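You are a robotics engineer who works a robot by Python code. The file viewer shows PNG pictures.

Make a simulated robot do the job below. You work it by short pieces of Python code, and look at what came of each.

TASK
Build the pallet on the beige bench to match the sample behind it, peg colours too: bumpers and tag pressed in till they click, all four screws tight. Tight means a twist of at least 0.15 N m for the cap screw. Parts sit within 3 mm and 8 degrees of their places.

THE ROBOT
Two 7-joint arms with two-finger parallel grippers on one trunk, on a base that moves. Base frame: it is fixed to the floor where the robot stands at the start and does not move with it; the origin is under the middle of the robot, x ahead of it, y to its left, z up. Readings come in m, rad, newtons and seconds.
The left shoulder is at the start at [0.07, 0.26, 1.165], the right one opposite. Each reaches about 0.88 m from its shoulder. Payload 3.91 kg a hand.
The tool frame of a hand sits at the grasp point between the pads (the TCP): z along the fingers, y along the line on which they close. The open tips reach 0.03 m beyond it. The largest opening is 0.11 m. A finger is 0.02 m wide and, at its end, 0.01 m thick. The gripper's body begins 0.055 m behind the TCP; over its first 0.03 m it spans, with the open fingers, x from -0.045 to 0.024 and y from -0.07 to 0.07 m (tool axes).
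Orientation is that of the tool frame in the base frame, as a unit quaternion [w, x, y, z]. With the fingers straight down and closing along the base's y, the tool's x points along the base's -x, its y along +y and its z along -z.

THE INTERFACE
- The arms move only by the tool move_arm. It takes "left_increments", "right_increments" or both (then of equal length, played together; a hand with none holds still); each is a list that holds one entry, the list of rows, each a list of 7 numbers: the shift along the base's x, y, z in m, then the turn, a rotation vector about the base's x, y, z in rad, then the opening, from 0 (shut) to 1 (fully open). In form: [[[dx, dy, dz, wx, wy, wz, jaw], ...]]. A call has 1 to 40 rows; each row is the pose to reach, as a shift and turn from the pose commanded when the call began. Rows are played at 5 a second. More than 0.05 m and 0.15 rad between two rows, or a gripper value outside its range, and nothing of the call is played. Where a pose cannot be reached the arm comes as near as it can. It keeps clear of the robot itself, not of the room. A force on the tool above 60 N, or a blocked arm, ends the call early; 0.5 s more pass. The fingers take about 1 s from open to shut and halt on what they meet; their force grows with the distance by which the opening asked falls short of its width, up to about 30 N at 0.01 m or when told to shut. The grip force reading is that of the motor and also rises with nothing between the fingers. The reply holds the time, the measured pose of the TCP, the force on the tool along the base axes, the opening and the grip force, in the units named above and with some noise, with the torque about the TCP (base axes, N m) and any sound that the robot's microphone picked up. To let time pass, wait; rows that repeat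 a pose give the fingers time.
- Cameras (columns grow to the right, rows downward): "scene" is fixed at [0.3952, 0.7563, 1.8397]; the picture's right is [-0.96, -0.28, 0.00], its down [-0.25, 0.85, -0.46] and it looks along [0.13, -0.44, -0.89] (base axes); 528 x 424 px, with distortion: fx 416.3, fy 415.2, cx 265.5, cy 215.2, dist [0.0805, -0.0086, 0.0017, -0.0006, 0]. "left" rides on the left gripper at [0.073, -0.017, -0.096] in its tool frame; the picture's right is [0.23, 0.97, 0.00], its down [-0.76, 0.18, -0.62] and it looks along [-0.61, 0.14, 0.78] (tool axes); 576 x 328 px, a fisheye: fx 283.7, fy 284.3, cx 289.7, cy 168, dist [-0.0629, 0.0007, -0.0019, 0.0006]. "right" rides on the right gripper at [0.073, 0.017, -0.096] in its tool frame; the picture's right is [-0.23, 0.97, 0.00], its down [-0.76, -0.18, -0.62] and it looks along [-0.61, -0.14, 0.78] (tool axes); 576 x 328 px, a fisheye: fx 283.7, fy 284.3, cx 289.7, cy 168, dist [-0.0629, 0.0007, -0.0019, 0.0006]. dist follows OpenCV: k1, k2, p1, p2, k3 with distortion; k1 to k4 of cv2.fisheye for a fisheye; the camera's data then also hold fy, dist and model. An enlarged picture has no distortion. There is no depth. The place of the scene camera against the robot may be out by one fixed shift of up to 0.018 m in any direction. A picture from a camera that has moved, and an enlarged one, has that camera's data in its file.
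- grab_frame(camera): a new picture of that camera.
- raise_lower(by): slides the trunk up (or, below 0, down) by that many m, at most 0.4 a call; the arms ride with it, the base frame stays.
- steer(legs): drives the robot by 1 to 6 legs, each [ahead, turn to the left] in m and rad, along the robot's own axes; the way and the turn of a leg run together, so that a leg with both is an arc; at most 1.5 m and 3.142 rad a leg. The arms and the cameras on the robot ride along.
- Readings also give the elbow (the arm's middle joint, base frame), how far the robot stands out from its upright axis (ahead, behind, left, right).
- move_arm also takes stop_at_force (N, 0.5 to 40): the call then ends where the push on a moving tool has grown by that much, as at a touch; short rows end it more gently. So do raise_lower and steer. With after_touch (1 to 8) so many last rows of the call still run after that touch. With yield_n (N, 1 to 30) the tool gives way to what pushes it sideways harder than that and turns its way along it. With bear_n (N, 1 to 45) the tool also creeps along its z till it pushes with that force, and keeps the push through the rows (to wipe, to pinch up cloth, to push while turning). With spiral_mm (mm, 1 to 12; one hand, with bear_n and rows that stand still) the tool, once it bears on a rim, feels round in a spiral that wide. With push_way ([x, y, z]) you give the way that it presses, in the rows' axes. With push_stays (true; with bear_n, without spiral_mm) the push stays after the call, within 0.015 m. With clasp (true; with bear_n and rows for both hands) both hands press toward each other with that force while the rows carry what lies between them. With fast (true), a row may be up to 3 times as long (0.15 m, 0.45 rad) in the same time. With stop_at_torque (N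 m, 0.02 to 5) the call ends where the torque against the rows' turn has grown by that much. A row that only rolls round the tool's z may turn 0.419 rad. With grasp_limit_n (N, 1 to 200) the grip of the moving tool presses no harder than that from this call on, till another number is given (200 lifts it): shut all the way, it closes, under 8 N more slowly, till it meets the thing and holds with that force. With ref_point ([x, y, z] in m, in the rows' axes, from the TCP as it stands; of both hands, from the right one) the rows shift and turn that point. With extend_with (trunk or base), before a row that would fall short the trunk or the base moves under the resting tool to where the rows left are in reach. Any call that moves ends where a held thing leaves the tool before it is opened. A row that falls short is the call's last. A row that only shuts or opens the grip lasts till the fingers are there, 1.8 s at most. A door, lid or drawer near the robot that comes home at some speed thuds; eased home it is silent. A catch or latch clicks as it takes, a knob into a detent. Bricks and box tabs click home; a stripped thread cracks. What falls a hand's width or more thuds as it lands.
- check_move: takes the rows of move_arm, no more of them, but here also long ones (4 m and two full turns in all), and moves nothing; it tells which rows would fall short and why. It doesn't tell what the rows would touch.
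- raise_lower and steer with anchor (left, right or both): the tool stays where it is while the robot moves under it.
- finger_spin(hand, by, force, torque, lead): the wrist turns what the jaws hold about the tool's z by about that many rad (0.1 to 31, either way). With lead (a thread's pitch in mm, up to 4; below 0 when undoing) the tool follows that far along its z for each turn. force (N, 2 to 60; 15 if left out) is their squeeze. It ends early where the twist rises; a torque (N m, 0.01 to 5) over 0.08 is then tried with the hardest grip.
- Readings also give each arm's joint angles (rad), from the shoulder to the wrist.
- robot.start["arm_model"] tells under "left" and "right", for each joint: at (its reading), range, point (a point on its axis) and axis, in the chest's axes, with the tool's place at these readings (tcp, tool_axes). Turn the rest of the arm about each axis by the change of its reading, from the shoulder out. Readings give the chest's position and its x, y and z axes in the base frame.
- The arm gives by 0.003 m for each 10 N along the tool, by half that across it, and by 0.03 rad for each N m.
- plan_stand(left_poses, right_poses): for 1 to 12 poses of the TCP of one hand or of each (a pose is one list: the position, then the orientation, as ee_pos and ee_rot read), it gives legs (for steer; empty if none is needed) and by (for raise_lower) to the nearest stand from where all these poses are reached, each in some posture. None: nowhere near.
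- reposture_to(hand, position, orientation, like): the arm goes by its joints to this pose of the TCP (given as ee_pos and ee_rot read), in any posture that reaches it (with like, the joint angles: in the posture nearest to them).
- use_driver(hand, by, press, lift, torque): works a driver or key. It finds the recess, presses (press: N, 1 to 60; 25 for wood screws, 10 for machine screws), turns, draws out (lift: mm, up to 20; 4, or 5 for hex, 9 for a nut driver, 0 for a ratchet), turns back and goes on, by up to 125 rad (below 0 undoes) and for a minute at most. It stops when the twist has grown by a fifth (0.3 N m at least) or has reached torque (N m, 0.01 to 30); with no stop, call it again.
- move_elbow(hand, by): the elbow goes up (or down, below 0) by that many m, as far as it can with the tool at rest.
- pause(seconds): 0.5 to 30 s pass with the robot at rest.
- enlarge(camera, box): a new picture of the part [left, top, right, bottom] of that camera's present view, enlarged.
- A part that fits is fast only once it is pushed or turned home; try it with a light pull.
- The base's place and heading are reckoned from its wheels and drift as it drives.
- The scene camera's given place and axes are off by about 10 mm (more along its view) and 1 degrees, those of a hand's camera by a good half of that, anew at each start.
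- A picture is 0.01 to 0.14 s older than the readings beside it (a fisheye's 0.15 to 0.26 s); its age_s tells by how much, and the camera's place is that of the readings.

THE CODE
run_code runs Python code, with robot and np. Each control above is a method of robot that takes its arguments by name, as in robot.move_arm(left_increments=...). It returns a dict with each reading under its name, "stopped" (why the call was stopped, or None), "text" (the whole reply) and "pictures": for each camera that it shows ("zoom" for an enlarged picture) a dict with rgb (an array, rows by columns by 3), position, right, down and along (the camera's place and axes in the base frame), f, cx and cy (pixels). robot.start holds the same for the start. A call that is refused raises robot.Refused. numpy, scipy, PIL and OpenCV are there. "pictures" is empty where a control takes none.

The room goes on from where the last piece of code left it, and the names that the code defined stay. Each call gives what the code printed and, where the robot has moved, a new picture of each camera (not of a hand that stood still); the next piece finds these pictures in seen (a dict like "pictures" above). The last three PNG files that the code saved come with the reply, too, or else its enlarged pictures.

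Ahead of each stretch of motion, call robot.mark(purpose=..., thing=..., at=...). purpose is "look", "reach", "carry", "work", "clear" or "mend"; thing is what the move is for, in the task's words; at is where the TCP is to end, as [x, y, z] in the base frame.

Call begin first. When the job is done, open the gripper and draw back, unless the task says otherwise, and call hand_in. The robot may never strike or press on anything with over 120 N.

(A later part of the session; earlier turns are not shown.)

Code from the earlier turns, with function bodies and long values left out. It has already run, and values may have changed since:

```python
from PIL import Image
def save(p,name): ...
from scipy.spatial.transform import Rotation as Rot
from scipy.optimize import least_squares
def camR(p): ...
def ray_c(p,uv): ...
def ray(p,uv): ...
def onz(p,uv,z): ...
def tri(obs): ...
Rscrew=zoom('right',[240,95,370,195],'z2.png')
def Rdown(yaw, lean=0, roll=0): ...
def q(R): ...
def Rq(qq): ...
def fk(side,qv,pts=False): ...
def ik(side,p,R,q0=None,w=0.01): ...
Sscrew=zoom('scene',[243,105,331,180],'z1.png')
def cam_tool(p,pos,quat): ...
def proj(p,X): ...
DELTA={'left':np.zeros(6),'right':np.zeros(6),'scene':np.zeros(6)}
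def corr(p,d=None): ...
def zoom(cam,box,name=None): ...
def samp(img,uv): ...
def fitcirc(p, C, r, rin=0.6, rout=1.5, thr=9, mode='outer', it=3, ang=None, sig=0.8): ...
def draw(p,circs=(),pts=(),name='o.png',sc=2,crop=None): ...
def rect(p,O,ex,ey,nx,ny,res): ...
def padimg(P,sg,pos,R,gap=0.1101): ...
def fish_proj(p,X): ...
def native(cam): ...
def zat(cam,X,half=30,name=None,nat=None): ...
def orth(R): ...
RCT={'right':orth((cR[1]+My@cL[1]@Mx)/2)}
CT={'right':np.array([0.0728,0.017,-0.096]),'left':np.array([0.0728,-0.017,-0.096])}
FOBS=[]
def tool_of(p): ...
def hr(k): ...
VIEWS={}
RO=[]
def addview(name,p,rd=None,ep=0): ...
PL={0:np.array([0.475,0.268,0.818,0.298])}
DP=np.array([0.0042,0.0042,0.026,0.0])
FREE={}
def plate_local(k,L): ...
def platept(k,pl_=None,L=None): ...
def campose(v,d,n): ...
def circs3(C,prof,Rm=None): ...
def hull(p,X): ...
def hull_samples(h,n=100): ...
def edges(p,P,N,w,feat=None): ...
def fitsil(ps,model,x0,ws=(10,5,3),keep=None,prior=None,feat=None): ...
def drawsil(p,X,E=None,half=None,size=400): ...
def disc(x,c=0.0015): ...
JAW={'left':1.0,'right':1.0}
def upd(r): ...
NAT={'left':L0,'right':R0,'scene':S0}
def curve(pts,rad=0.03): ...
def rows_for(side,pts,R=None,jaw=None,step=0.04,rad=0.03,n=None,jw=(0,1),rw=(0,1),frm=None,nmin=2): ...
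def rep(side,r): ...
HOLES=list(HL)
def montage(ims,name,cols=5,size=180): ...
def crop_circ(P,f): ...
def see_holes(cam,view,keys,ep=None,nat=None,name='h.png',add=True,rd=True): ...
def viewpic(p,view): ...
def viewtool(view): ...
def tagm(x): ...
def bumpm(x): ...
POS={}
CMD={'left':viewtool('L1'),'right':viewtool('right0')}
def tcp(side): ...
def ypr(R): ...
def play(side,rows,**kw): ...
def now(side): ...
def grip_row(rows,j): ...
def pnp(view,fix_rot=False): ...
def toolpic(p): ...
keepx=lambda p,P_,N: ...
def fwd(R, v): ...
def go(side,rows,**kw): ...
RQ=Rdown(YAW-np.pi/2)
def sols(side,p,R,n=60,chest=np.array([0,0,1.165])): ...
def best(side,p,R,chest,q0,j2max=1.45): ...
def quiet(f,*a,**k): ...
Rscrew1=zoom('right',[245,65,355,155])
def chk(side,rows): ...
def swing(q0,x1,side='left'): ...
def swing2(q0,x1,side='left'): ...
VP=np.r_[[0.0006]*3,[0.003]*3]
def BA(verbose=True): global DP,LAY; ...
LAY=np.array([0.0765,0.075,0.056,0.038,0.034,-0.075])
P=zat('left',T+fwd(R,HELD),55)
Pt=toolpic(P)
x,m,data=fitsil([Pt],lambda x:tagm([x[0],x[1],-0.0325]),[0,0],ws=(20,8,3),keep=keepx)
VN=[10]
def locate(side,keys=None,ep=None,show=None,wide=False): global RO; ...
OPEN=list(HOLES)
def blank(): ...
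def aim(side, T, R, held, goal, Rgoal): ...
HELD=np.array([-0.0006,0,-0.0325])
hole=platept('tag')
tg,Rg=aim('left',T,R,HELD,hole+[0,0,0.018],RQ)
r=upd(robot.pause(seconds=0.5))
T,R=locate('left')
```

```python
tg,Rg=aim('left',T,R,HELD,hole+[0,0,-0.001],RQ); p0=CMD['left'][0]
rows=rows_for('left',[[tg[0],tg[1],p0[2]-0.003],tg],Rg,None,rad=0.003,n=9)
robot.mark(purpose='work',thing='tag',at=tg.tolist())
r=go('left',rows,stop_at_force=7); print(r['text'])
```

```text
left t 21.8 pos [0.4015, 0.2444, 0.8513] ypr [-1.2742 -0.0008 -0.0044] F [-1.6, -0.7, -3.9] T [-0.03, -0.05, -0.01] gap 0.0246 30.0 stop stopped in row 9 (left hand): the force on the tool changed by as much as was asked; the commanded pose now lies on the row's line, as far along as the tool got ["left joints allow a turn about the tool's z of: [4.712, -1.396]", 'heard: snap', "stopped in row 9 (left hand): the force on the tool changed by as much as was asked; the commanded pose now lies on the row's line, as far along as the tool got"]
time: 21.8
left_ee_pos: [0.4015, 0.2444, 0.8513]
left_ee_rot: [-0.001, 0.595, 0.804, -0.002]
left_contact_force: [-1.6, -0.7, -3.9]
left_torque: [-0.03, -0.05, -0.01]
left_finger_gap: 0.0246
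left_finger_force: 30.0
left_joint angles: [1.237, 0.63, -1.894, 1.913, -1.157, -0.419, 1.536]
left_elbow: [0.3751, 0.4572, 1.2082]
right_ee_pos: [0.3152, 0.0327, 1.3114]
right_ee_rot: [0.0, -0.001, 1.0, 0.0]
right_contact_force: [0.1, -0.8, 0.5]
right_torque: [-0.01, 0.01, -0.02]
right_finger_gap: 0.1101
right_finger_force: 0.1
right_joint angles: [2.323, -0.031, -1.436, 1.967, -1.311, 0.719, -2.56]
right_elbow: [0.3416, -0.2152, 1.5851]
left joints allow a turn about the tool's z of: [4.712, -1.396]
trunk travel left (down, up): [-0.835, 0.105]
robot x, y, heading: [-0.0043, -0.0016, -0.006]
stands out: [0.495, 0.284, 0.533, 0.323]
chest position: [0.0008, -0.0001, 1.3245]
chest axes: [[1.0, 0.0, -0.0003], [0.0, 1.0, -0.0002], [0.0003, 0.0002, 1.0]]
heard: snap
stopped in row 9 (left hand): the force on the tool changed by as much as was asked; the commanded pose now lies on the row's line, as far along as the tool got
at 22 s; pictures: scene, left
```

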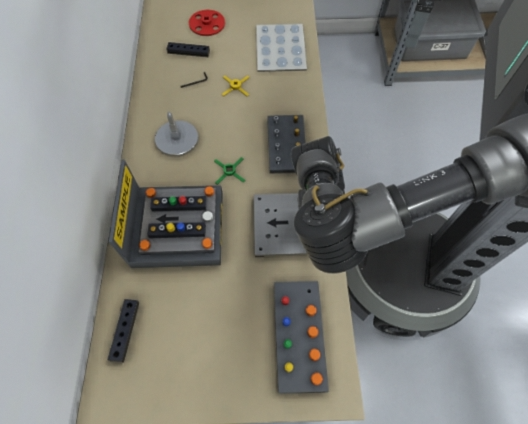

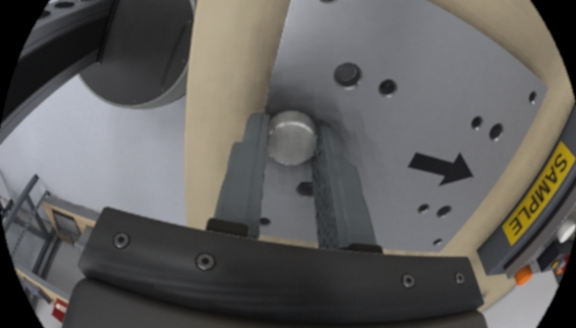

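```python
T,R=locate('left'); print('err',(T+fwd(R,HELD)-hole)*1e3)
P=zat('left',T+fwd(R,HELD),55); Pt=toolpic(P)
x,m,data=fitsil([Pt],lambda x:tagm([x[0],x[1],-0.0325]),[0,0],ws=(20,8,3),keep=keepx); print(x*1e3,m)
Image.fromarray(drawsil(Pt,tagm([x[0],x[1],-0.0325]),size=500)).save('z2.png')
Q=zat('right',hole,20,'z3.png')
```

```text
L14 ['bNR', 'dNR', 'dNL', 'sNL', 'sFR', 'sFL', 'dFR', 'dFL', 'bFL'] maxres 0.06 true [0.4025 0.2451 0.8522] [-1.2745 -0.0013 -0.0051] true-read [ 0.0333 -0.7001  0.6229 -0.564   1.5805  2.5962] true-cmd [0.7095 1.2213 2.4339]
err [-0.0903  0.1878  0.527 ]
[-0.8174 -0.0755] 0.4986176040360988
at 22 s; pictures: z2.png, z3.png
```

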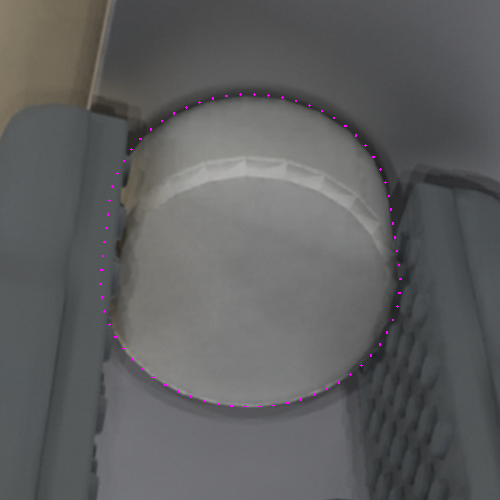

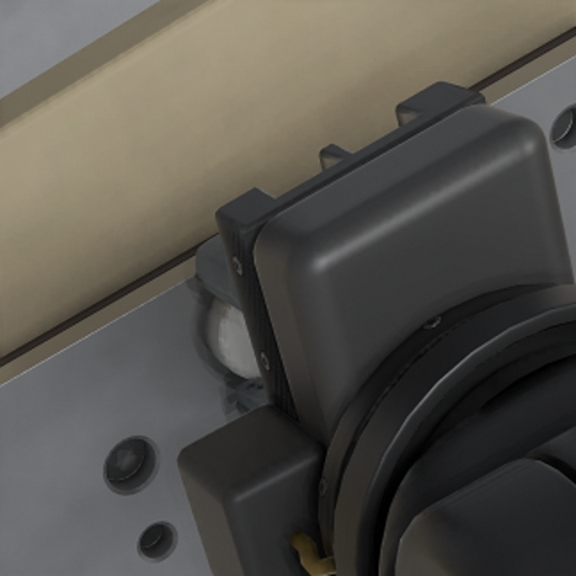

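```python
CMD['left']=(np.array([CMD['left'][0][0],CMD['left'][0][1],0.8525]),CMD['left'][1])
robot.mark(purpose='work',thing='tag',at=(CMD['left'][0]-[0,0,0.001]).tolist())
r=go('left',[[0,0,-0.003,0,0,0,0],[0,0,-0.006,0,0,0,0],[0,0,-0.006,0,0,0,0]])
T,R=locate('left'); print('err',(T+fwd(R,HELD)-hole)*1e3); blank()
```

```text
left t 22.5 pos [0.4015, 0.2443, 0.8513] ypr [-1.2742  0.0004 -0.0028] F [-2.2, 2.1, 13.5] T [0.04, 0.05, -0.01] gap 0.0246 29.9 stop None ["left joints allow a turn about the tool's z of: [4.712, -1.571]"]
L15 ['bNR', 'dNR', 'dNL', 'sNL', 'sFR', 'sFL', 'dFR', 'dFL', 'bFL'] maxres 0.07 true [0.4025 0.2451 0.8521] [-1.2744 -0.0005 -0.0041] true-read [ 0.0076 -0.7644  0.6666 -0.8581  1.8584  2.7271] true-cmd [0.6826 1.1884 5.6499]
err [-0.0918  0.1904  0.5203]
at 23 s; pictures: scene, none.png
```

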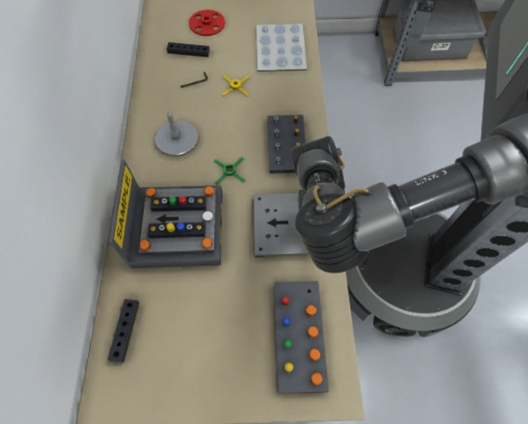

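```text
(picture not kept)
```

```python
class Seq:
    def __init__(s,side):
        s.side=side; s.p0,s.R0=CMD[side]; s.p,s.R,s.j=s.p0.copy(),s.R0,JAW[side]; s.rows=[]
    def row(s,p=None,R=None,j=None):
        s.p=s.p if p is None else np.array(p,float); s.R=s.R if R is None else R; s.j=s.j if j is None else j
        s.rows.append([float(v) for v in (*(s.p-s.p0),*(s.R*s.R0.inv()).as_rotvec(),s.j)]); return s
    def path(s,pts,R=None,j=None,**kw):
        old=JAW[s.side]; JAW[s.side]=s.j; rows=rows_for(s.side,pts,R,j,frm=(s.p,s.R),**kw); JAW[s.side]=old; p,R_=s.p.copy(),s.R
        for r in rows: s.row(p+r[:3],Rot.from_rotvec(r[3:6])*R_,r[6])
        return s
    def arc(s,tgt,z,R=None,j=None,rad=0.025,**kw):
        return s.path([[s.p[0],s.p[1],z],[tgt[0],tgt[1],z],tgt],R,j,rad=rad,**kw)
    def go(s,**kw): return go(s.side,s.rows,**kw)
    def check(s): return chk(s.side,s.rows)
OPEN.remove('tag')
OFF=np.array([0.0007,0.001,0.0007])   # true minus commanded, as last seen
def G(g): return g/0.11
g4=POS['b4']+[0,0,0.0335]-OFF
s=Seq('left'); s.row(s.p+[0,0,0.0045]).row(j=G(0.04)).arc(g4,0.892,RQ).row(j=0)
s2=Seq('left'); s2.row(s2.p+[0,0,0.0045]).row(j=G(0.04)).arc(g4,0.892,RQ).row(j=0).arc(platept('bNL')+[0,0,0.05],0.892)
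print(len(s.rows),len(s2.rows),s2.check())
```

```text
21 35 every row is in reach
at 23 s; pictures: scene
```

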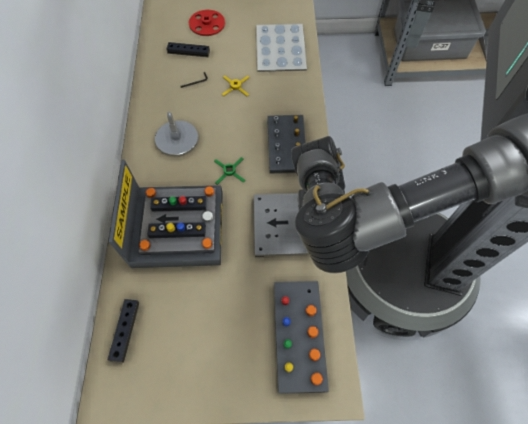

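```python
robot.mark(purpose='clear',thing='tag',at=(CMD['left'][0]+[0,0,0.0045]).tolist())
s=Seq('left'); s.row(s.p+[0,0,0.0045]).row(j=G(0.04)).go()
robot.mark(purpose='reach',thing='bumper',at=g4.tolist())
r=Seq('left').arc(g4,0.892,RQ).row(j=0).go(); print(r['left_joint angles'])
T,R=now('left')
def inhand(side,model,z,name='z1.png',half=55,keep=keepx,ws=(20,8,3),feat=None):
    n=native(side); T,R=tool_of(n); P=zat(side,T+fwd(Rot.from_matrix(R),[0,0,z+0.006]),half,nat=n); Pt=toolpic(P)
    x,m,data=fitsil([Pt],lambda x:model([x[0],x[1],z]),[0,0],ws=ws,keep=keep,feat=feat); print('in hand',x*1e3,round(m,2))
    if name: Image.fromarray(drawsil(Pt,model([x[0],x[1],z]),size=400)).save(name)
    return np.array([x[0],x[1],z])
HELD=inhand('left',bumpm,-0.0335)
```

```text
left t 23.4 pos [0.4023, 0.2442, 0.8501] ypr [-1.2742  0.0004 -0.0028] F [-0.4, -0.5, 0.3] T [0.0, -0.04, 0.01] gap 0.0398 0.0 stop None ["left joints allow a turn about the tool's z of: [4.712, -1.571]"]
left t 28.1 pos [0.3198, 0.6282, 0.8525] ypr [-1.2742  0.0004 -0.0028] F [-0.4, 1.0, 0.5] T [-0.04, 0.01, -0.03] gap 0.0228 30.3 stop None ["left joints allow a turn about the tool's z of: [3.491, -2.618]"]
[1.127, 1.407, -1.874, 1.536, -0.829, -0.044, 0.419]
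left now [0.3206 0.628  0.8536] [-1.2747 -0.0012 -0.0039] minus cmd [0.6787 0.5075 1.0232] [-2.2918  3.351  -0.9344]
in hand [-0.0577 -0.038 ] 0.3
at 28 s; pictures: scene, left, z1.png
```

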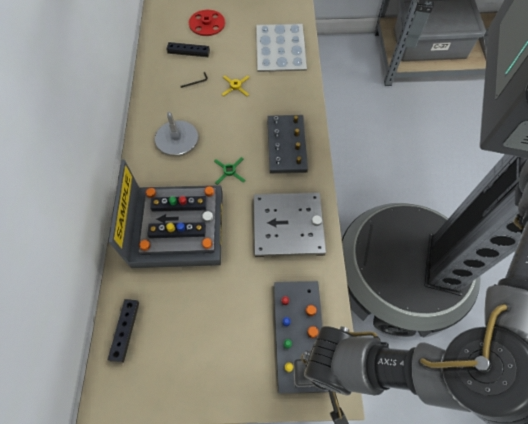

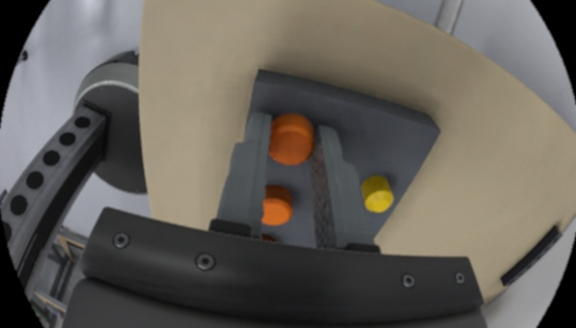

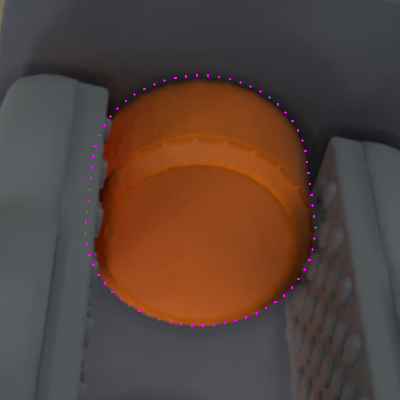

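```python
RO=[o for o in RO if o[0]!='scene0']; print(len(quiet(see_holes,'scene','scene0',OPEN,name=None)))
def carry(side,thing,goal,held,Rg,zt,hover=0.017,rad=0.02):
    tg=goal-fwd(Rg,held)+[0,0,hover]-OFF
    robot.mark(purpose='carry',thing=thing,at=tg.tolist())
    r=Seq(side).arc(tg,zt,Rg,rad=rad).row().row().go()
    T,R=locate(side); print('err',(T+fwd(R,held)-goal)*1e3); return T,R
T,R=carry('left','bumper',platept('bNL'),HELD,RQ,0.90); blank()
```

```text
12
left t 31.7 pos [0.3787, 0.3161, 0.8675] ypr [-1.2754 -0.0012 -0.0016] F [0.6, 1.3, 0.5] T [0.01, 0.0, -0.01] gap 0.0228 30.1 stop None ["left joints allow a turn about the tool's z of: [4.538, -1.571]"]
L16 ['sFL', 'dFL', 'bFL'] maxres 0.05 true [0.379  0.317  0.8691] [-1.2762 -0.0014 -0.003 ] true-read [ 0.2054  0.5246 -0.6818 -0.8927  0.7413  0.9839] true-cmd [0.688  1.3589 0.2107]
err [-0.0933  0.285  16.5109]
at 32 s; pictures: scene, left, none.png
```

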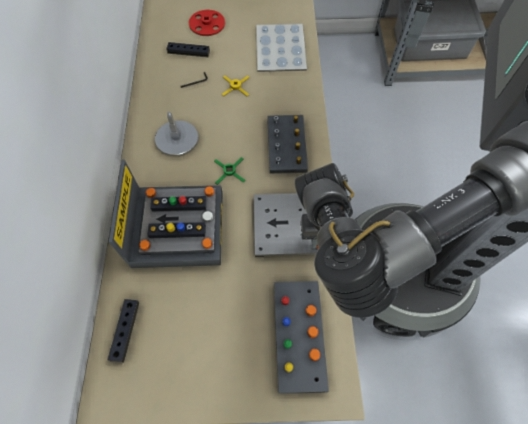

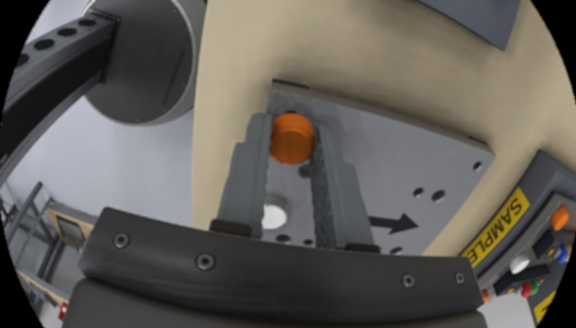

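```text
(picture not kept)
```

```python
def insert(side,thing,T,R,held,goal,Rg,depth=0.005,n=7,stop=25):
    tg,Rc=aim(side,T,R,held,goal,Rg); p0=CMD[side][0]
    robot.mark(purpose='work',thing=thing,at=tg.tolist())
    s=Seq(side).path([[tg[0],tg[1],p0[2]-0.002],tg-[0,0,depth]],Rc,rad=0.002,n=n).row()
    r=s.go(stop_at_force=stop); return r,tg
r,seat=insert('left','bumper',T,R,HELD,platept('bNL'),RQ)
T,R=locate('left'); print('err',(T+fwd(R,HELD)-platept('bNL'))*1e3); blank()
```

```text
left t 33.5 pos [0.3771, 0.316, 0.8521] ypr [-1.2754 -0.0008 -0.0044] F [-0.9, 2.6, 15.2] T [-0.04, 0.13, 0.01] gap 0.0228 29.9 stop None ["left joints allow a turn about the tool's z of: [4.363, -1.571]", 'heard: snap']
L17 ['sFL', 'dFL', 'bFL'] maxres 0.02 true [0.3789 0.3172 0.8527] [-1.2763 -0.0002 -0.004 ] true-read [ 1.1521 -0.1152 -0.3258 -0.4509  0.2955  0.3005] true-cmd [0.5903 1.8383 5.2855]
err [-0.2241  0.4335  0.0752]
at 34 s; pictures: scene, left, none.png
```

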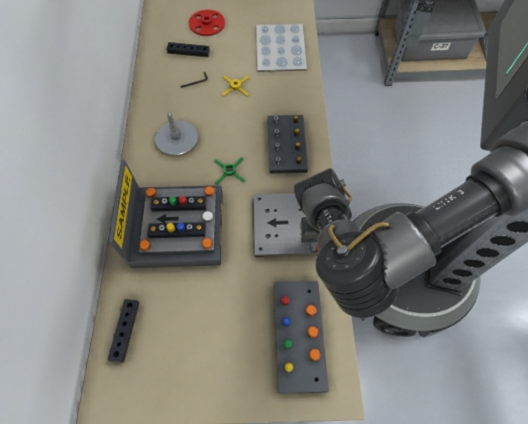

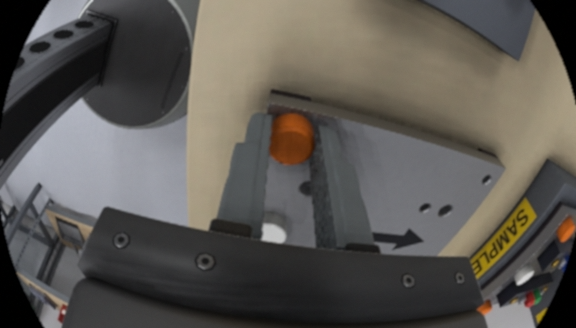

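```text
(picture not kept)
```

```python
def pull(side,thing,seat,dz=0.001):
    p=seat+[0,0,dz]; robot.mark(purpose='work',thing=thing,at=p.tolist())
    r=Seq(side).row(p).row().row().go(); return r[side+'_contact_force'][2]
def release(side,thing,g,p=None):
    robot.mark(purpose='clear',thing=thing,at=CMD[side][0].tolist())
    s=Seq(side)
    if p is not None: s.row(p)
    return s.row(j=G(g)).go()
def fetch(side,thing,g,zt,R,j=None):
    robot.mark(purpose='reach',thing=thing,at=g.tolist())
    return Seq(side).arc(g,zt,R,j).row(j=0).go()
F=pull('left','bumper',seat); print(F)
if F<-1.2:
    OPEN.remove('bNL'); release('left','bumper',0.04)
    r=fetch('left','bumper',POS['b3']+[0,0,0.0335]-OFF,0.892,RQ); HELD=inhand('left',bumpm,-0.0335)
```

```text
left t 34.3 pos [0.3771, 0.316, 0.8521] ypr [-1.2754 -0.0024 -0.0032] F [-0.4, -0.4, -2.5] T [-0.07, 0.01, -0.03] gap 0.0228 30.2 stop None ["left joints allow a turn about the tool's z of: [4.363, -1.571]"]
-2.5
left t 35.0 pos [0.378, 0.3156, 0.8524] ypr [-1.2754 -0.0036  0.0052] F [0.0, 0.2, -0.5] T [0.01, -0.01, -0.01] gap 0.04 0.0 stop None ["left joints allow a turn about the tool's z of: [4.363, -1.571]"]
left t 38.7 pos [0.3345, 0.5804, 0.8532] ypr [-1.277  -0.0016  0.0012] F [0.2, -0.4, 1.4] T [0.0, 0.01, -0.03] gap 0.0225 30.4 stop None ["left joints allow a turn about the tool's z of: [3.665, -2.443]"]
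in hand [-0.1042 -0.1059] 0.16
at 39 s; pictures: scene, left, z1.png
```

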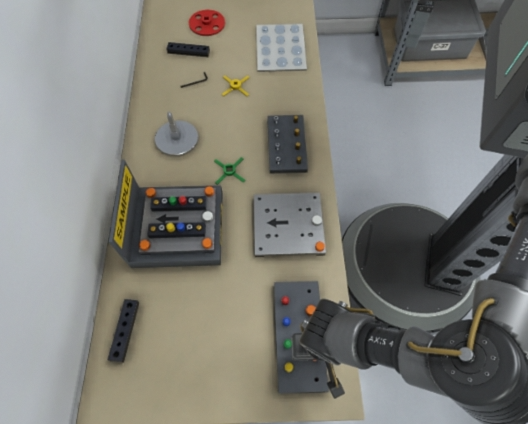

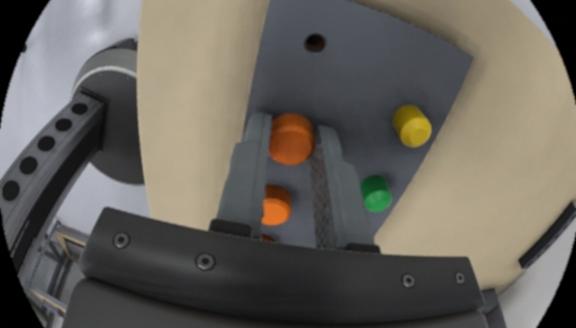

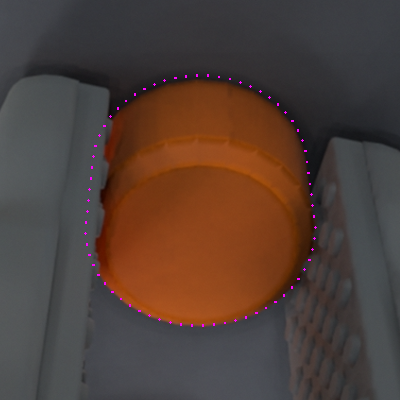

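```python
Pyel=zoom('left',[372,88,452,168]); Pyel_c=corr(Pyel); Pgr_c=corr(zoom('left',[340,160,415,230]))
def place_bumper(k):
    goal=platept(k); T,R=carry('left','bumper',goal,HELD,RQ,0.90)
    e=T+fwd(R,HELD)-goal
    if np.linalg.norm(e[:2])>0.003: return False
    r,seat=insert('left','bumper',T,R,HELD,goal,RQ)
    T,R=locate('left'); e=T+fwd(R,HELD)-goal; print('seat err',e*1e3)
    if 'snap' not in r['text'] or r['stopped'] or e[2]>0.001: return False
    F=pull('left','bumper',seat)
    if F>-1.2: return False
    OPEN.remove(k); return True
if place_bumper('bFL'):
    release('left','bumper',0.04)
    r=fetch('left','bumper',POS['b2']+[0,0,0.0335]-OFF,0.892,RQ); HELD=inhand('left',bumpm,-0.0335)
```

```text
left t 42.1 pos [0.5248, 0.3605, 0.8683] ypr [-1.277  -0.0016  0.0012] F [-0.3, 0.6, -0.8] T [-0.01, 0.0, 0.02] gap 0.0225 29.9 stop None ["left joints allow a turn about the tool's z of: [4.189, -2.094]"]
L18 ['dNR', 'dNL', 'sNR', 'sNL', 'sFR', 'sFL'] maxres 0.05 true [0.5259 0.361  0.8696] [-1.2757 -0.0026 -0.0006] true-read [ 0.069  -0.522   0.5399  0.5388  0.4359 -0.4677] true-cmd [1.1785 0.6752 0.6391]
err [ 0.4845 -0.4129 16.939 ]
left t 43.9 pos [0.5241, 0.3612, 0.8509] ypr [-1.277  -0.0004  0.0028] F [-1.8, 1.9, 13.7] T [0.02, 0.06, -0.01] gap 0.0225 29.9 stop None ["left joints allow a turn about the tool's z of: [4.189, -2.269]", 'heard: snap']
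L19 ['dNL', 'sNL', 'sFL'] maxres 0.01 true [0.5251 0.3618 0.8527] [-1.2753 -0.0022  0.0012] true-read [ 1.1571  0.2451 -0.5148  0.1189 -0.3354 -0.2879] true-cmd [0.8445 1.1484 5.6739]
seat err [-0.2727  0.4137  0.0345]
left t 44.7 pos [0.5241, 0.3613, 0.8509] ypr [-1.277  -0.0016  0.0012] F [-1.2, 0.1, -2.0] T [0.02, 0.02, 0.06] gap 0.0225 30.2 stop None ["left joints allow a turn about the tool's z of: [4.189, -2.094]"]
left t 45.2 pos [0.5236, 0.3603, 0.8531] ypr [-1.277  -0.0004  0.0028] F [-0.2, -1.0, -0.8] T [-0.01, 0.01, 0.05] gap 0.0395 0.1 stop None ["left joints allow a turn about the tool's z of: [4.189, -2.094]"]
left t 48.9 pos [0.3497, 0.5332, 0.8529] ypr [-1.277  0.     0.   ] F [0.3, 0.3, -0.2] T [-0.05, -0.01, -0.02] gap 0.0226 29.7 stop None ["left joints allow a turn about the tool's z of: [3.665, -2.269]"]
in hand [ 1.1213 -0.0192] 0.23
at 49 s; pictures: scene, left, z1.png
```

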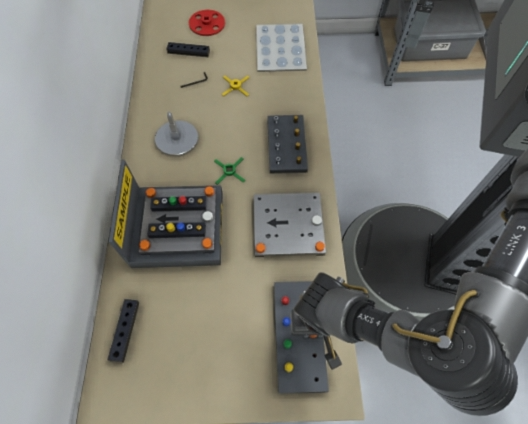

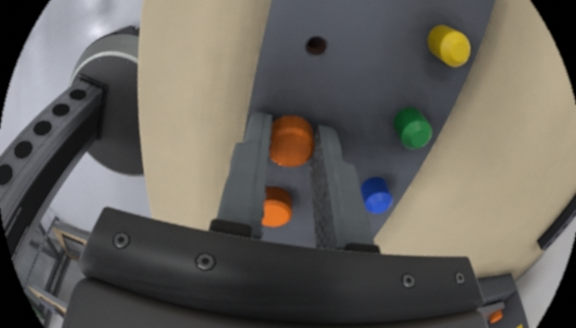

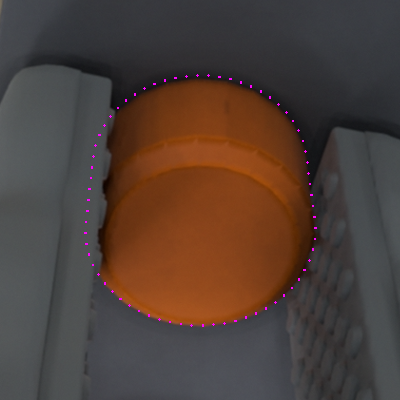

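```python
if place_bumper('bNR'):
    release('left','bumper',0.04)
    r=fetch('left','bumper',POS['b1']+[0,0,0.0335]-OFF,0.892,RQ); HELD=inhand('left',bumpm,-0.0335)
```

```text
left t 52.8 pos [0.4217, 0.1726, 0.8691] ypr [-1.277  -0.0016  0.0012] F [0.1, 0.4, -0.1] T [-0.01, 0.01, -0.04] gap 0.0226 30.4 stop None ["left joints allow a turn about the tool's z of: [4.887, -1.396]"]
L20 ['bNR', 'dNR', 'sNR', 'sFR', 'dFR', 'dFL', 'bFR'] maxres 0.03 true [0.4226 0.1742 0.87  ] [-1.2764 -0.0016 -0.0016] true-read [-0.9544  0.6143  1.8944  0.4932  0.008   0.9042] true-cmd [0.8682 0.8808 1.0864]
err [ 0.1303 -0.1863 17.3883]
left t 54.6 pos [0.4225, 0.1728, 0.8509] ypr [-1.2742 -0.0032  0.0024] F [0.2, 2.9, 15.0] T [0.04, 0.06, -0.02] gap 0.0226 30.2 stop None ["left joints allow a turn about the tool's z of: [4.887, -1.396]", 'heard: snap']
L21 ['dNR', 'sNR', 'sFR', 'sFL', 'dFR', 'dFL', 'bFR'] maxres 0.05 true [0.4222 0.1745 0.8524] [-1.2754 -0.0019  0.0024] true-read [-0.4982 -0.6818  0.7722  1.5722 -1.1972  0.5763] true-cmd [0.6384 1.0956 5.8652]
seat err [-0.1347  0.1777 -0.219 ]
left t 55.3 pos [0.4226, 0.1728, 0.8509] ypr [-1.2742 -0.0016  0.0012] F [-0.7, -1.1, -2.2] T [0.03, -0.12, -0.03] gap 0.0226 29.7 stop None ["left joints allow a turn about the tool's z of: [4.887, -1.396]"]
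left t 56.1 pos [0.4208, 0.174, 0.852] ypr [-1.267  -0.0016  0.0012] F [0.4, 0.3, -0.9] T [0.01, 0.0, 0.02] gap 0.0397 0.2 stop None ["left joints allow a turn about the tool's z of: [4.887, -1.396]"]
left t 60.0 pos [0.3643, 0.4844, 0.8518] ypr [-1.2754 -0.0028 -0.0004] F [0.4, -1.7, 0.7] T [0.01, 0.01, 0.01] gap 0.0228 29.9 stop None ["left joints allow a turn about the tool's z of: [3.84, -2.094]"]
in hand [-0.1118  0.2564] 0.14
at 60 s; pictures: scene, left, z1.png
```

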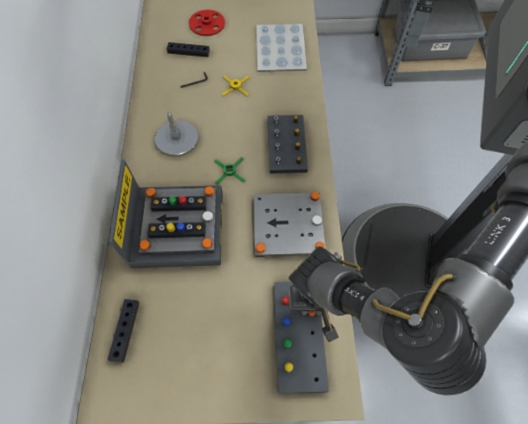

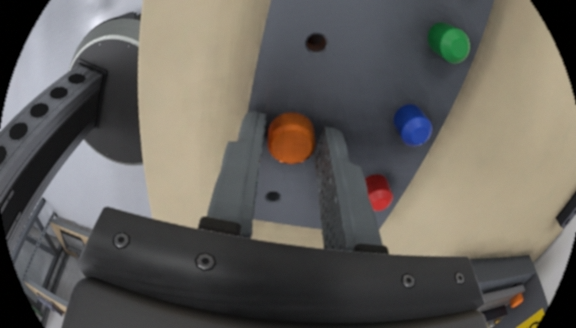

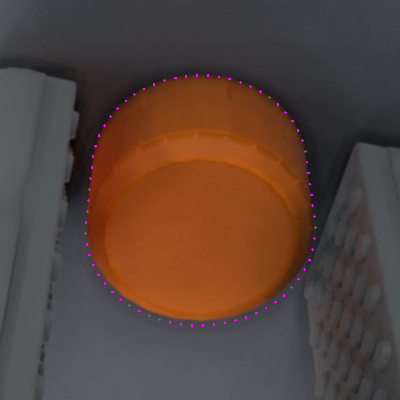

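```python
goal=platept('bFR'); T,R=carry('left','bumper',goal,np.array([0,0,-0.0335]),RQ,0.90)
HELD=inhand('left',bumpm,-0.033); print((T+fwd(R,HELD)-goal)*1e3)
```

```text
left t 63.8 pos [0.5675, 0.2178, 0.8683] ypr [-1.2754 -0.0028 -0.0004] F [0.0, 0.7, 0.2] T [0.0, 0.0, -0.02] gap 0.0228 29.8 stop None ["left joints allow a turn about the tool's z of: [4.538, -1.92]"]
L22 ['dNR', 'sNR', 'sFR', 'dFR'] maxres 0.04 true [0.5684 0.2176 0.8697] [-1.2762 -0.0035 -0.0012] true-read [ 0.1    -0.384   0.3265 -0.1661  0.5172  1.2016] true-cmd [0.0022 0.6992 0.7409]
err [-0.7023 -0.4249 17.0411]
in hand [-1.3304 -0.2489] 0.37
[-1.3267  0.7778 17.5368]
at 64 s; pictures: scene, left, z1.png
```

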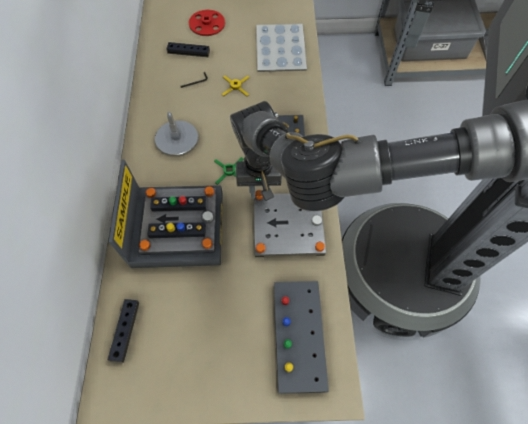

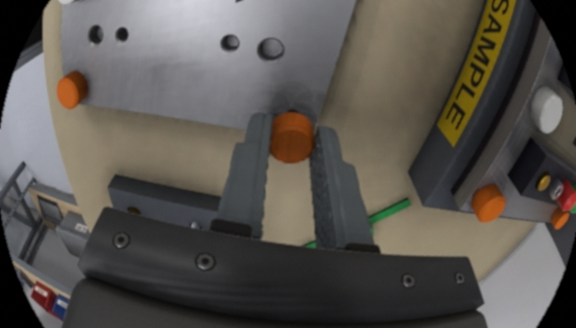

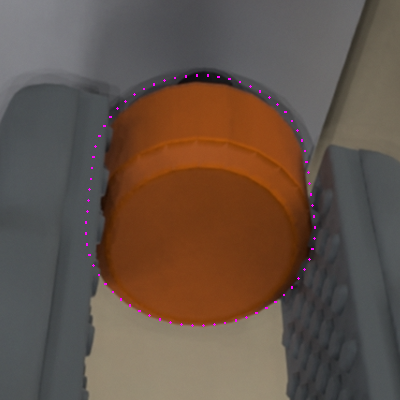

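```python
HELD=np.array([-0.0011,-0.0001,-0.0333])
r,seat=insert('left','bumper',T,R,HELD,goal,RQ)
T,R=locate('left'); e=T+fwd(R,HELD)-goal; print('seat err',e*1e3)
if 'snap' in r['text'] and not r['stopped'] and e[2]<0.001:
    F=pull('left','bumper',seat)
Q=zoom('right',[245,65,355,155],'z1.png')
```

```text
left t 65.8 pos [0.5698, 0.2168, 0.8599] ypr [-1.2754  0.0088 -0.0015] F [-2.4, 1.4, 4.4] T [0.07, 0.1, 0.0] gap 0.0228 30.2 stop stopped in row 7 (left hand): the force on the tool changed by as much as was asked; the commanded pose now lies on the row's line, as far along as the tool got ["left joints allow a turn about the tool's z of: [4.538, -2.094]", "stopped in row 7 (left hand): the force on the tool changed by as much as was asked; the commanded pose now lies on the row's line, as far along as the tool got"]
L23 ['dNR', 'sNR', 'sFR', 'dFR'] maxres 0.04 true [0.57   0.2173 0.8604] [-1.2759  0.0079 -0.0024] true-read [ 0.8515 -0.5514 -0.0964 -0.3202  0.927  -0.3392] true-cmd [ 0.5636  1.1539 13.714 ]
seat err [0.4099 0.6847 7.9832]
at 66 s; pictures: scene, left, z1.png
```

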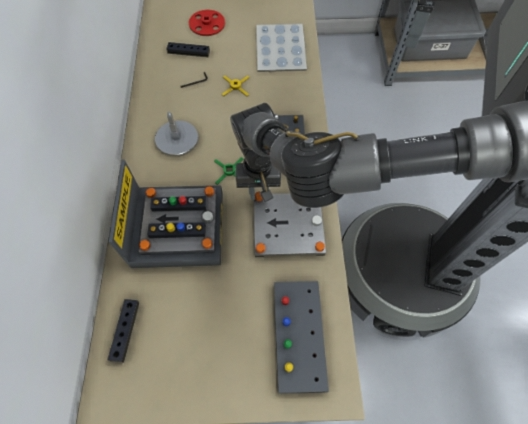

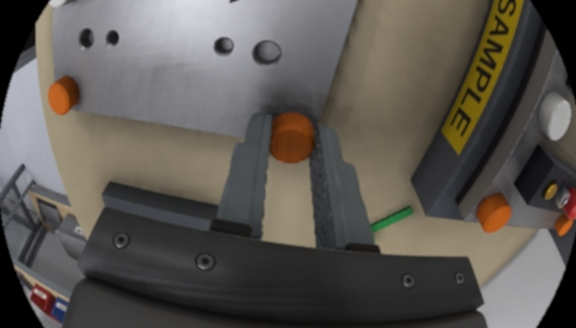

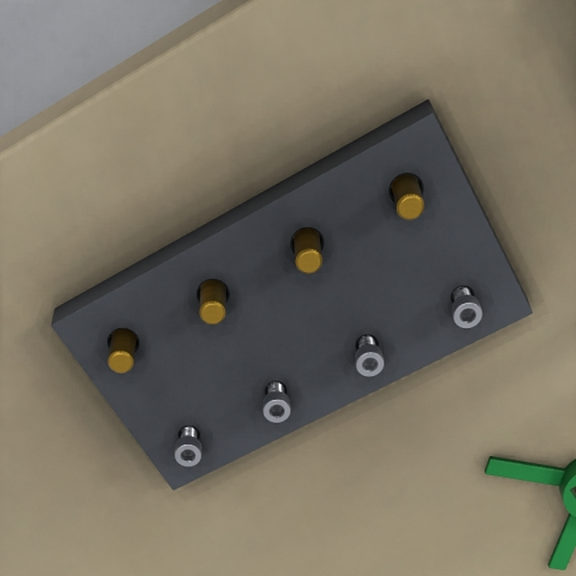

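```python
P=zat('left',T+fwd(R,HELD)+[0,0,0.004],48,'z1.png'); Pt=toolpic(P)
H2=inhand('left',bumpm,-0.0333,name='z2.png')
Q=zat('right',goal+[0,0,0.01],15,'z3.png')
```

```text
in hand [-1.0637 -0.1806] 0.36
at 66 s; pictures: z1.png, z2.png, z3.png
```

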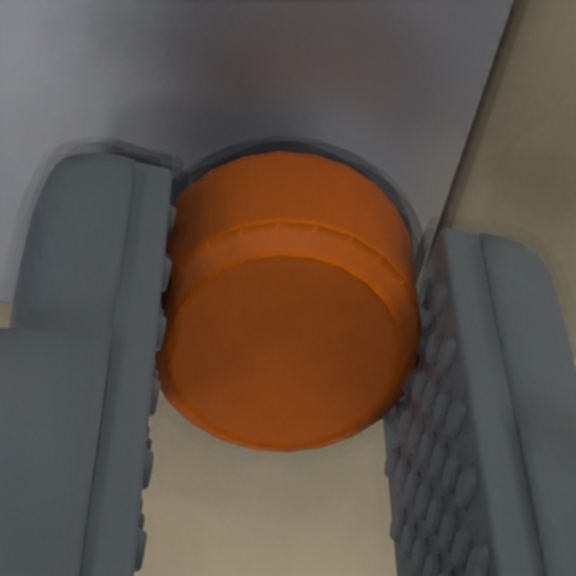

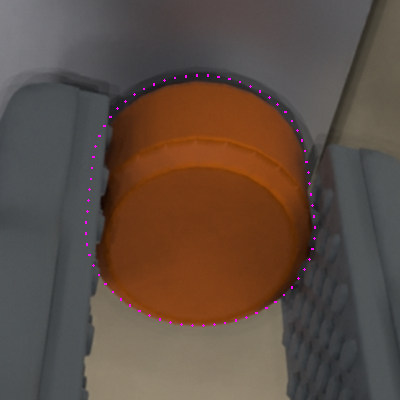

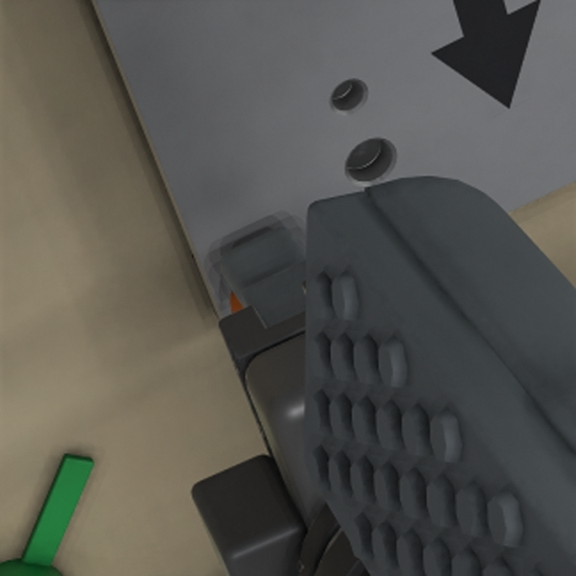

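```python
CMD['left']=(np.array([*CMD['left'][0][:2],0.8604-0.0007-0.0013]),CMD['left'][1])
robot.mark(purpose='mend',thing='bumper',at=seat.tolist())
r=play('left',[[0,0,0,0,0,0,0]]*3,bear_n=16,spiral_mm=2); print(r['text'])
T,R=locate('left'); e=T+fwd(R,HELD)-goal; print('seat err',e*1e3); blank()
```

```text
left t 68.5 pos [0.5677, 0.2163, 0.8535] ypr [-1.277  -0.0012 -0.0016] F [-2.8, -0.4, 2.7] T [0.02, 0.06, 0.05] gap 0.0228 30.0 stop stopped in row 3 (left hand): it sank and bears again, or is held from two sides; the commanded pose is now the measured one ["left joints allow a turn about the tool's z of: [4.538, -2.094]", 'the left tool went since the first touch: [-0.0008, 0.0006, -0.007]', 'heard: snap', 'stopped in row 3 (left hand): it sank and bears again, or is held from two sides; the commanded pose is now the measured one']
time: 68.5
left_ee_pos: [0.5677, 0.2163, 0.8535]
left_ee_rot: [0.0, 0.596, 0.803, -0.001]
left_contact_force: [-2.8, -0.4, 2.7]
left_mean force: [-2.38, 1.06, 7.42]
left_torque: [0.02, 0.06, 0.05]
left_finger_gap: 0.0228
left_finger_force: 30.0
left_joint angles: [1.33, 0.354, -1.908, 1.206, -1.1, -0.065, 1.169]
left_elbow: [0.422, 0.3659, 1.2259]
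right_ee_pos: [0.3146, 0.0323, 1.3121]
right_ee_rot: [0.0, 0.0, 1.0, 0.0]
right_contact_force: [0.3, -0.5, -0.1]
right_mean force: [-0.21, 0.23, 0.14]
right_torque: [0.01, -0.01, -0.01]
right_finger_gap: 0.1101
right_finger_force: 0.0
right_joint angles: [2.323, -0.031, -1.436, 1.965, -1.311, 0.721, -2.562]
right_elbow: [0.3389, -0.2194, 1.5852]
left joints allow a turn about the tool's z of: [4.538, -2.094]
the left tool went since the first touch: [-0.0008, 0.0006, -0.007]
trunk travel left (down, up): [-0.834, 0.106]
robot x, y, heading: [-0.0043, -0.0017, -0.006]
stands out: [0.63, 0.284, 0.445, 0.323]
chest position: [0.0003, 0.0005, 1.324]
chest axes: [[1.0, -0.0001, 0.0005], [0.0001, 1.0, 0.0001], [-0.0005, -0.0001, 1.0]]
heard: snap
stopped in row 3 (left hand): it sank and bears again, or is held from two sides; the commanded pose is now the measured one
L24 ['dNR', 'sNR', 'sFR', 'dFR'] maxres 0.02 true [0.5691 0.2179 0.8531] [-1.2755 -0.0002 -0.0026] true-read [-0.1724  0.3704 -0.0738 -0.044   0.1819  0.7073] true-cmd [-0.3595  1.6702 -5.2972]
seat err [-0.4405  0.9393  0.6733]
at 68 s; pictures: scene, left, none.png
```

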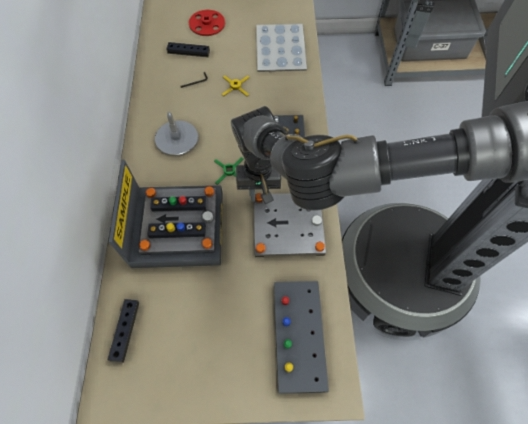

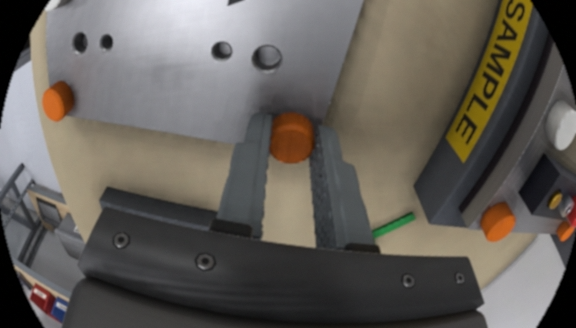

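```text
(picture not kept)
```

```python
CMD['left']=(T-OFF,CMD['left'][1])
F=pull('left','bumper',CMD['left'][0],0.0015); print(F)
OPEN.remove('bFR')
for v in ('L1','L3','L4','L5','L6','L11','L12'): VIEWS[v]['lag']=True
for v in ('L5','L6','L11','L12','L15','L17','L19','L21','L23','L24'): VIEWS[v]['skip']=True
BA()
Ra=viewpic(Rscrew,'right0'); Rb_=viewpic(Q1:=Rscrew1,'R1'); Sa=viewpic(Sscrew,'scene0')
dR=[(96,374),(194,327),(299,277),(410,223)]; dS=[(314,67),(320,142),(326,219),(333,299)]
sR=[(169,463),(263,421),(363,376),(469,329)]; sS=[(202,69),(206,144),(209,221),(214,301)]
DOW=[];SCR=[]
for a,b in zip(dR,dS): X,e=tri([(Ra,a),(Sa,b)]); DOW.append(X); print('dowel',X,e[0]*1e3)
for a,b in zip(sR,sS): X,e=tri([(Ra,a),(Sa,b)]); SCR.append(X); print('screw',X,e[0]*1e3)
for a,b in (((25,330),(356,56)),((155,488),(153,60)),((535,320),(165,367)),((437,122),(383,363))): print('tray',tri([(Ra,a),(Sa,b)]))
blank()
```

```text
left t 69.1 pos [0.5678, 0.2163, 0.8535] ypr [-1.277  -0.0012 -0.0016] F [-2.3, -1.3, 0.6] T [0.07, -0.01, 0.04] gap 0.0228 29.7 stop None ["left joints allow a turn about the tool's z of: [4.538, -2.094]"]
0.6
rms [0.23, 0.16, 0.55, 0.59]
left [-1.3573 -4.3465 -1.7429 -5.3002  3.3939 -1.1885] +- [0.1597 0.6043 0.8725 0.9563 1.0315 0.3703]
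right [-0.662  -1.6544 -2.2712  2.8481 -2.1826  1.8942] +- [0.2844 0.6383 0.877  1.7954 1.8298 0.4365]
scene [-3.821  11.8797 17.7432  1.225   2.6868 13.7572] +- [2.909  2.8744 1.3169 2.5284 2.5936 1.1727]
plate 0 [0.4739 0.2673 0.8189 0.2965] [0.0003 0.0002 0.001  0.0009]
dots [ 4.1724  4.1844 25.8901 -0.1597] [0.0208 0.0177 0.9483 0.1912]
L4 [-0.3216 -0.174  -0.2755  0.1038  1.0078  1.336 ]
R1 [-0.2462  0.2763  0.1351  1.9051 -0.3422 -0.4391]
L13 [ 0.5709  0.3803 -0.7648  0.1722  0.9087  1.6455]
L14 [-0.0363 -0.7752  0.329  -0.5853  1.5399  2.9627]
L16 [ 0.0996  0.4149 -0.632  -0.5916  2.5704  1.6765]
L18 [-0.0259 -0.5537  0.2361  0.5091  0.4656 -0.1627]
L20 [-0.9823  0.4909  1.4956  0.9981 -0.441   1.5108]
L22 [ 0.0398 -0.3841  0.027  -0.5918  0.4307  1.5868]
dowel [ 0.5365 -0.0748  0.8359] 0.4224681003831288
dowel [ 0.5219 -0.0269  0.836 ] 0.24897033838557125
dowel [0.5072 0.0212 0.8366] 0.33669245013400567
dowel [0.4923 0.0689 0.8369] 0.3512194182499727
screw [ 0.5934 -0.0569  0.837 ] 0.5088150830326768
screw [ 0.5788 -0.0092  0.8368] 0.38041959125389135
screw [0.5646 0.0384 0.8365] 0.7030078671733645
screw [0.5495 0.0861 0.8371] 0.6166722556790698
tray (array([ 0.5188, -0.1038,  0.8176]), [0.0004577392070329402, 0.0004577392070328712])
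tray (array([ 0.6249, -0.073 ,  0.8168]), [0.0003277108730198492, 0.0003277108730198761])
tray (array([0.5668, 0.117 , 0.8161]), [0.0002685770149115195, 0.00026857701491165133])
tray (array([0.4612, 0.0863, 0.8174]), [3.9627357629260683e-05, 3.962735762917679e-05])
at 69 s; pictures: scene, none.png
```

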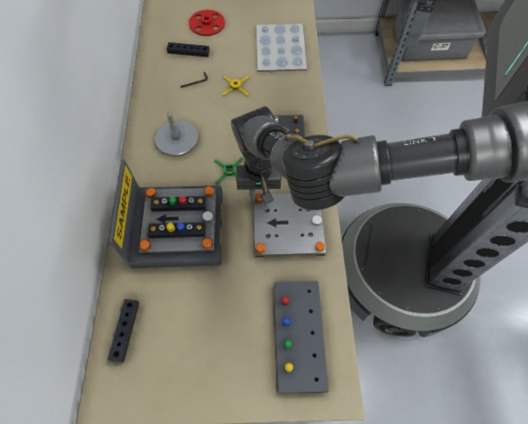

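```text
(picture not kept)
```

```python
F=pull('left','bumper',CMD['left'][0],0.0013); print(F)
def dowm(x,r=None): 
    r=x[4] if r is None else r
    return circs3([x[0],x[1],0],[(r,x[3]),(r,x[2]-0.001),(r-0.001,x[2])])
ims=[]
yel=lambda V:(V[...,:1]-V[...,2:3])/(V.sum(-1,keepdims=True)+30)*400
for i in range(4):
    X=DOW[i]; Q=zat('right',X-[0,0,0.008],14,nat=native('right')); Q=viewpic(Q,'R1')
    ps=[Ra,Sa,Q]
    x,m,_=fitsil(ps,dowm,[X[0],X[1],X[2],0.817,0.0058],ws=(6,4,3),feat=yel); print(x,m)
    if i>1: ims+=[drawsil(p,dowm(x),size=300) for p in ps]
montage(ims,'z1.png',3,300)
```

```text
left t 69.8 pos [0.5678, 0.2163, 0.8535] ypr [-1.277  -0.0012 -0.0016] F [-1.5, -0.8, -4.1] T [0.04, -0.01, -0.02] gap 0.0228 29.5 stop None ["left joints allow a turn about the tool's z of: [4.538, -2.094]"]
-4.1
[ 0.5365 -0.0745  0.8373  0.8149  0.0058] 0.5475040401375963
[ 0.5219 -0.0266  0.8371  0.8151  0.0059] 0.5788956853832232
[0.5073 0.0212 0.8371 0.815  0.0059] 0.57046752820699
[0.4926 0.0689 0.8371 0.8152 0.006 ] 0.4602808864393495
at 70 s; pictures: scene, z1.png
```

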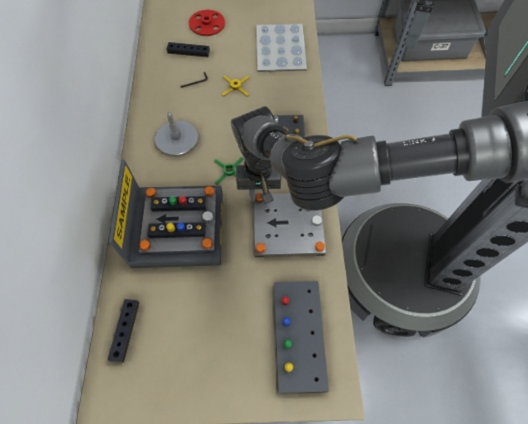

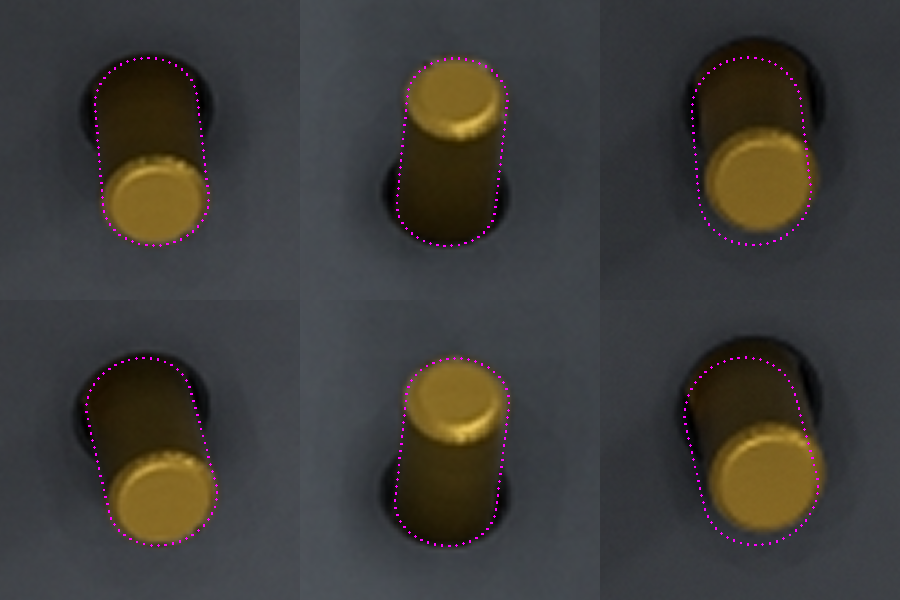

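```python
release('left','bumper',0.036,CMD['left'][0]-[0,0,0.0012])
DOW=[np.array([0.5365,-0.0745,0.838]),np.array([0.5219,-0.0266,0.838]),np.array([0.5073,0.0212,0.838]),np.array([0.4926,0.0689,0.838])]
hv=DOW[3]+[0,0,0.042]-OFF
robot.mark(purpose='reach',thing='brass pin',at=(hv-[0,0,0.024]).tolist())
r=Seq('left').arc(hv,0.895,RQ,G(0.03),rad=0.02).row().row().go()
T,R=locate('left'); vw='L%d'%VN[0]
ims=[]
def dowm3(x): return circs3(x[:3],[(0.006,-0.019),(0.006,-0.001),(0.005,0)])
for i in (3,2):
    P=viewpic(zat('left',DOW[i]-[0,0,0.008],35,nat=NAT['left']),vw); ims.append(drawsil(P,dowm3(DOW[i]),size=400))
montage(ims,'z1.png',2,400)
```

```text
left t 70.6 pos [0.5706, 0.219, 0.8513] ypr [-1.277  -0.0012 -0.0016] F [-0.3, -0.1, -0.7] T [0.0, -0.01, 0.0] gap 0.0358 0.0 stop None ["left joints allow a turn about the tool's z of: [4.538, -2.094]"]
left t 72.6 pos [0.494, 0.0681, 0.8771] ypr [-1.277 -0.002 -0.006] F [0.3, 1.0, 0.4] T [-0.03, -0.02, -0.01] gap 0.0305 0.1 stop None ["left joints allow a turn about the tool's z of: [4.887, -1.396]"]
no holes
Traceback (most recent call last):
  File "code56", line 7, in <module>
    T,R=locate('left'); vw='L%d'%VN[0]
    ^^^
TypeError: cannot unpack non-iterable NoneType object
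at 73 s; pictures: scene, left
```

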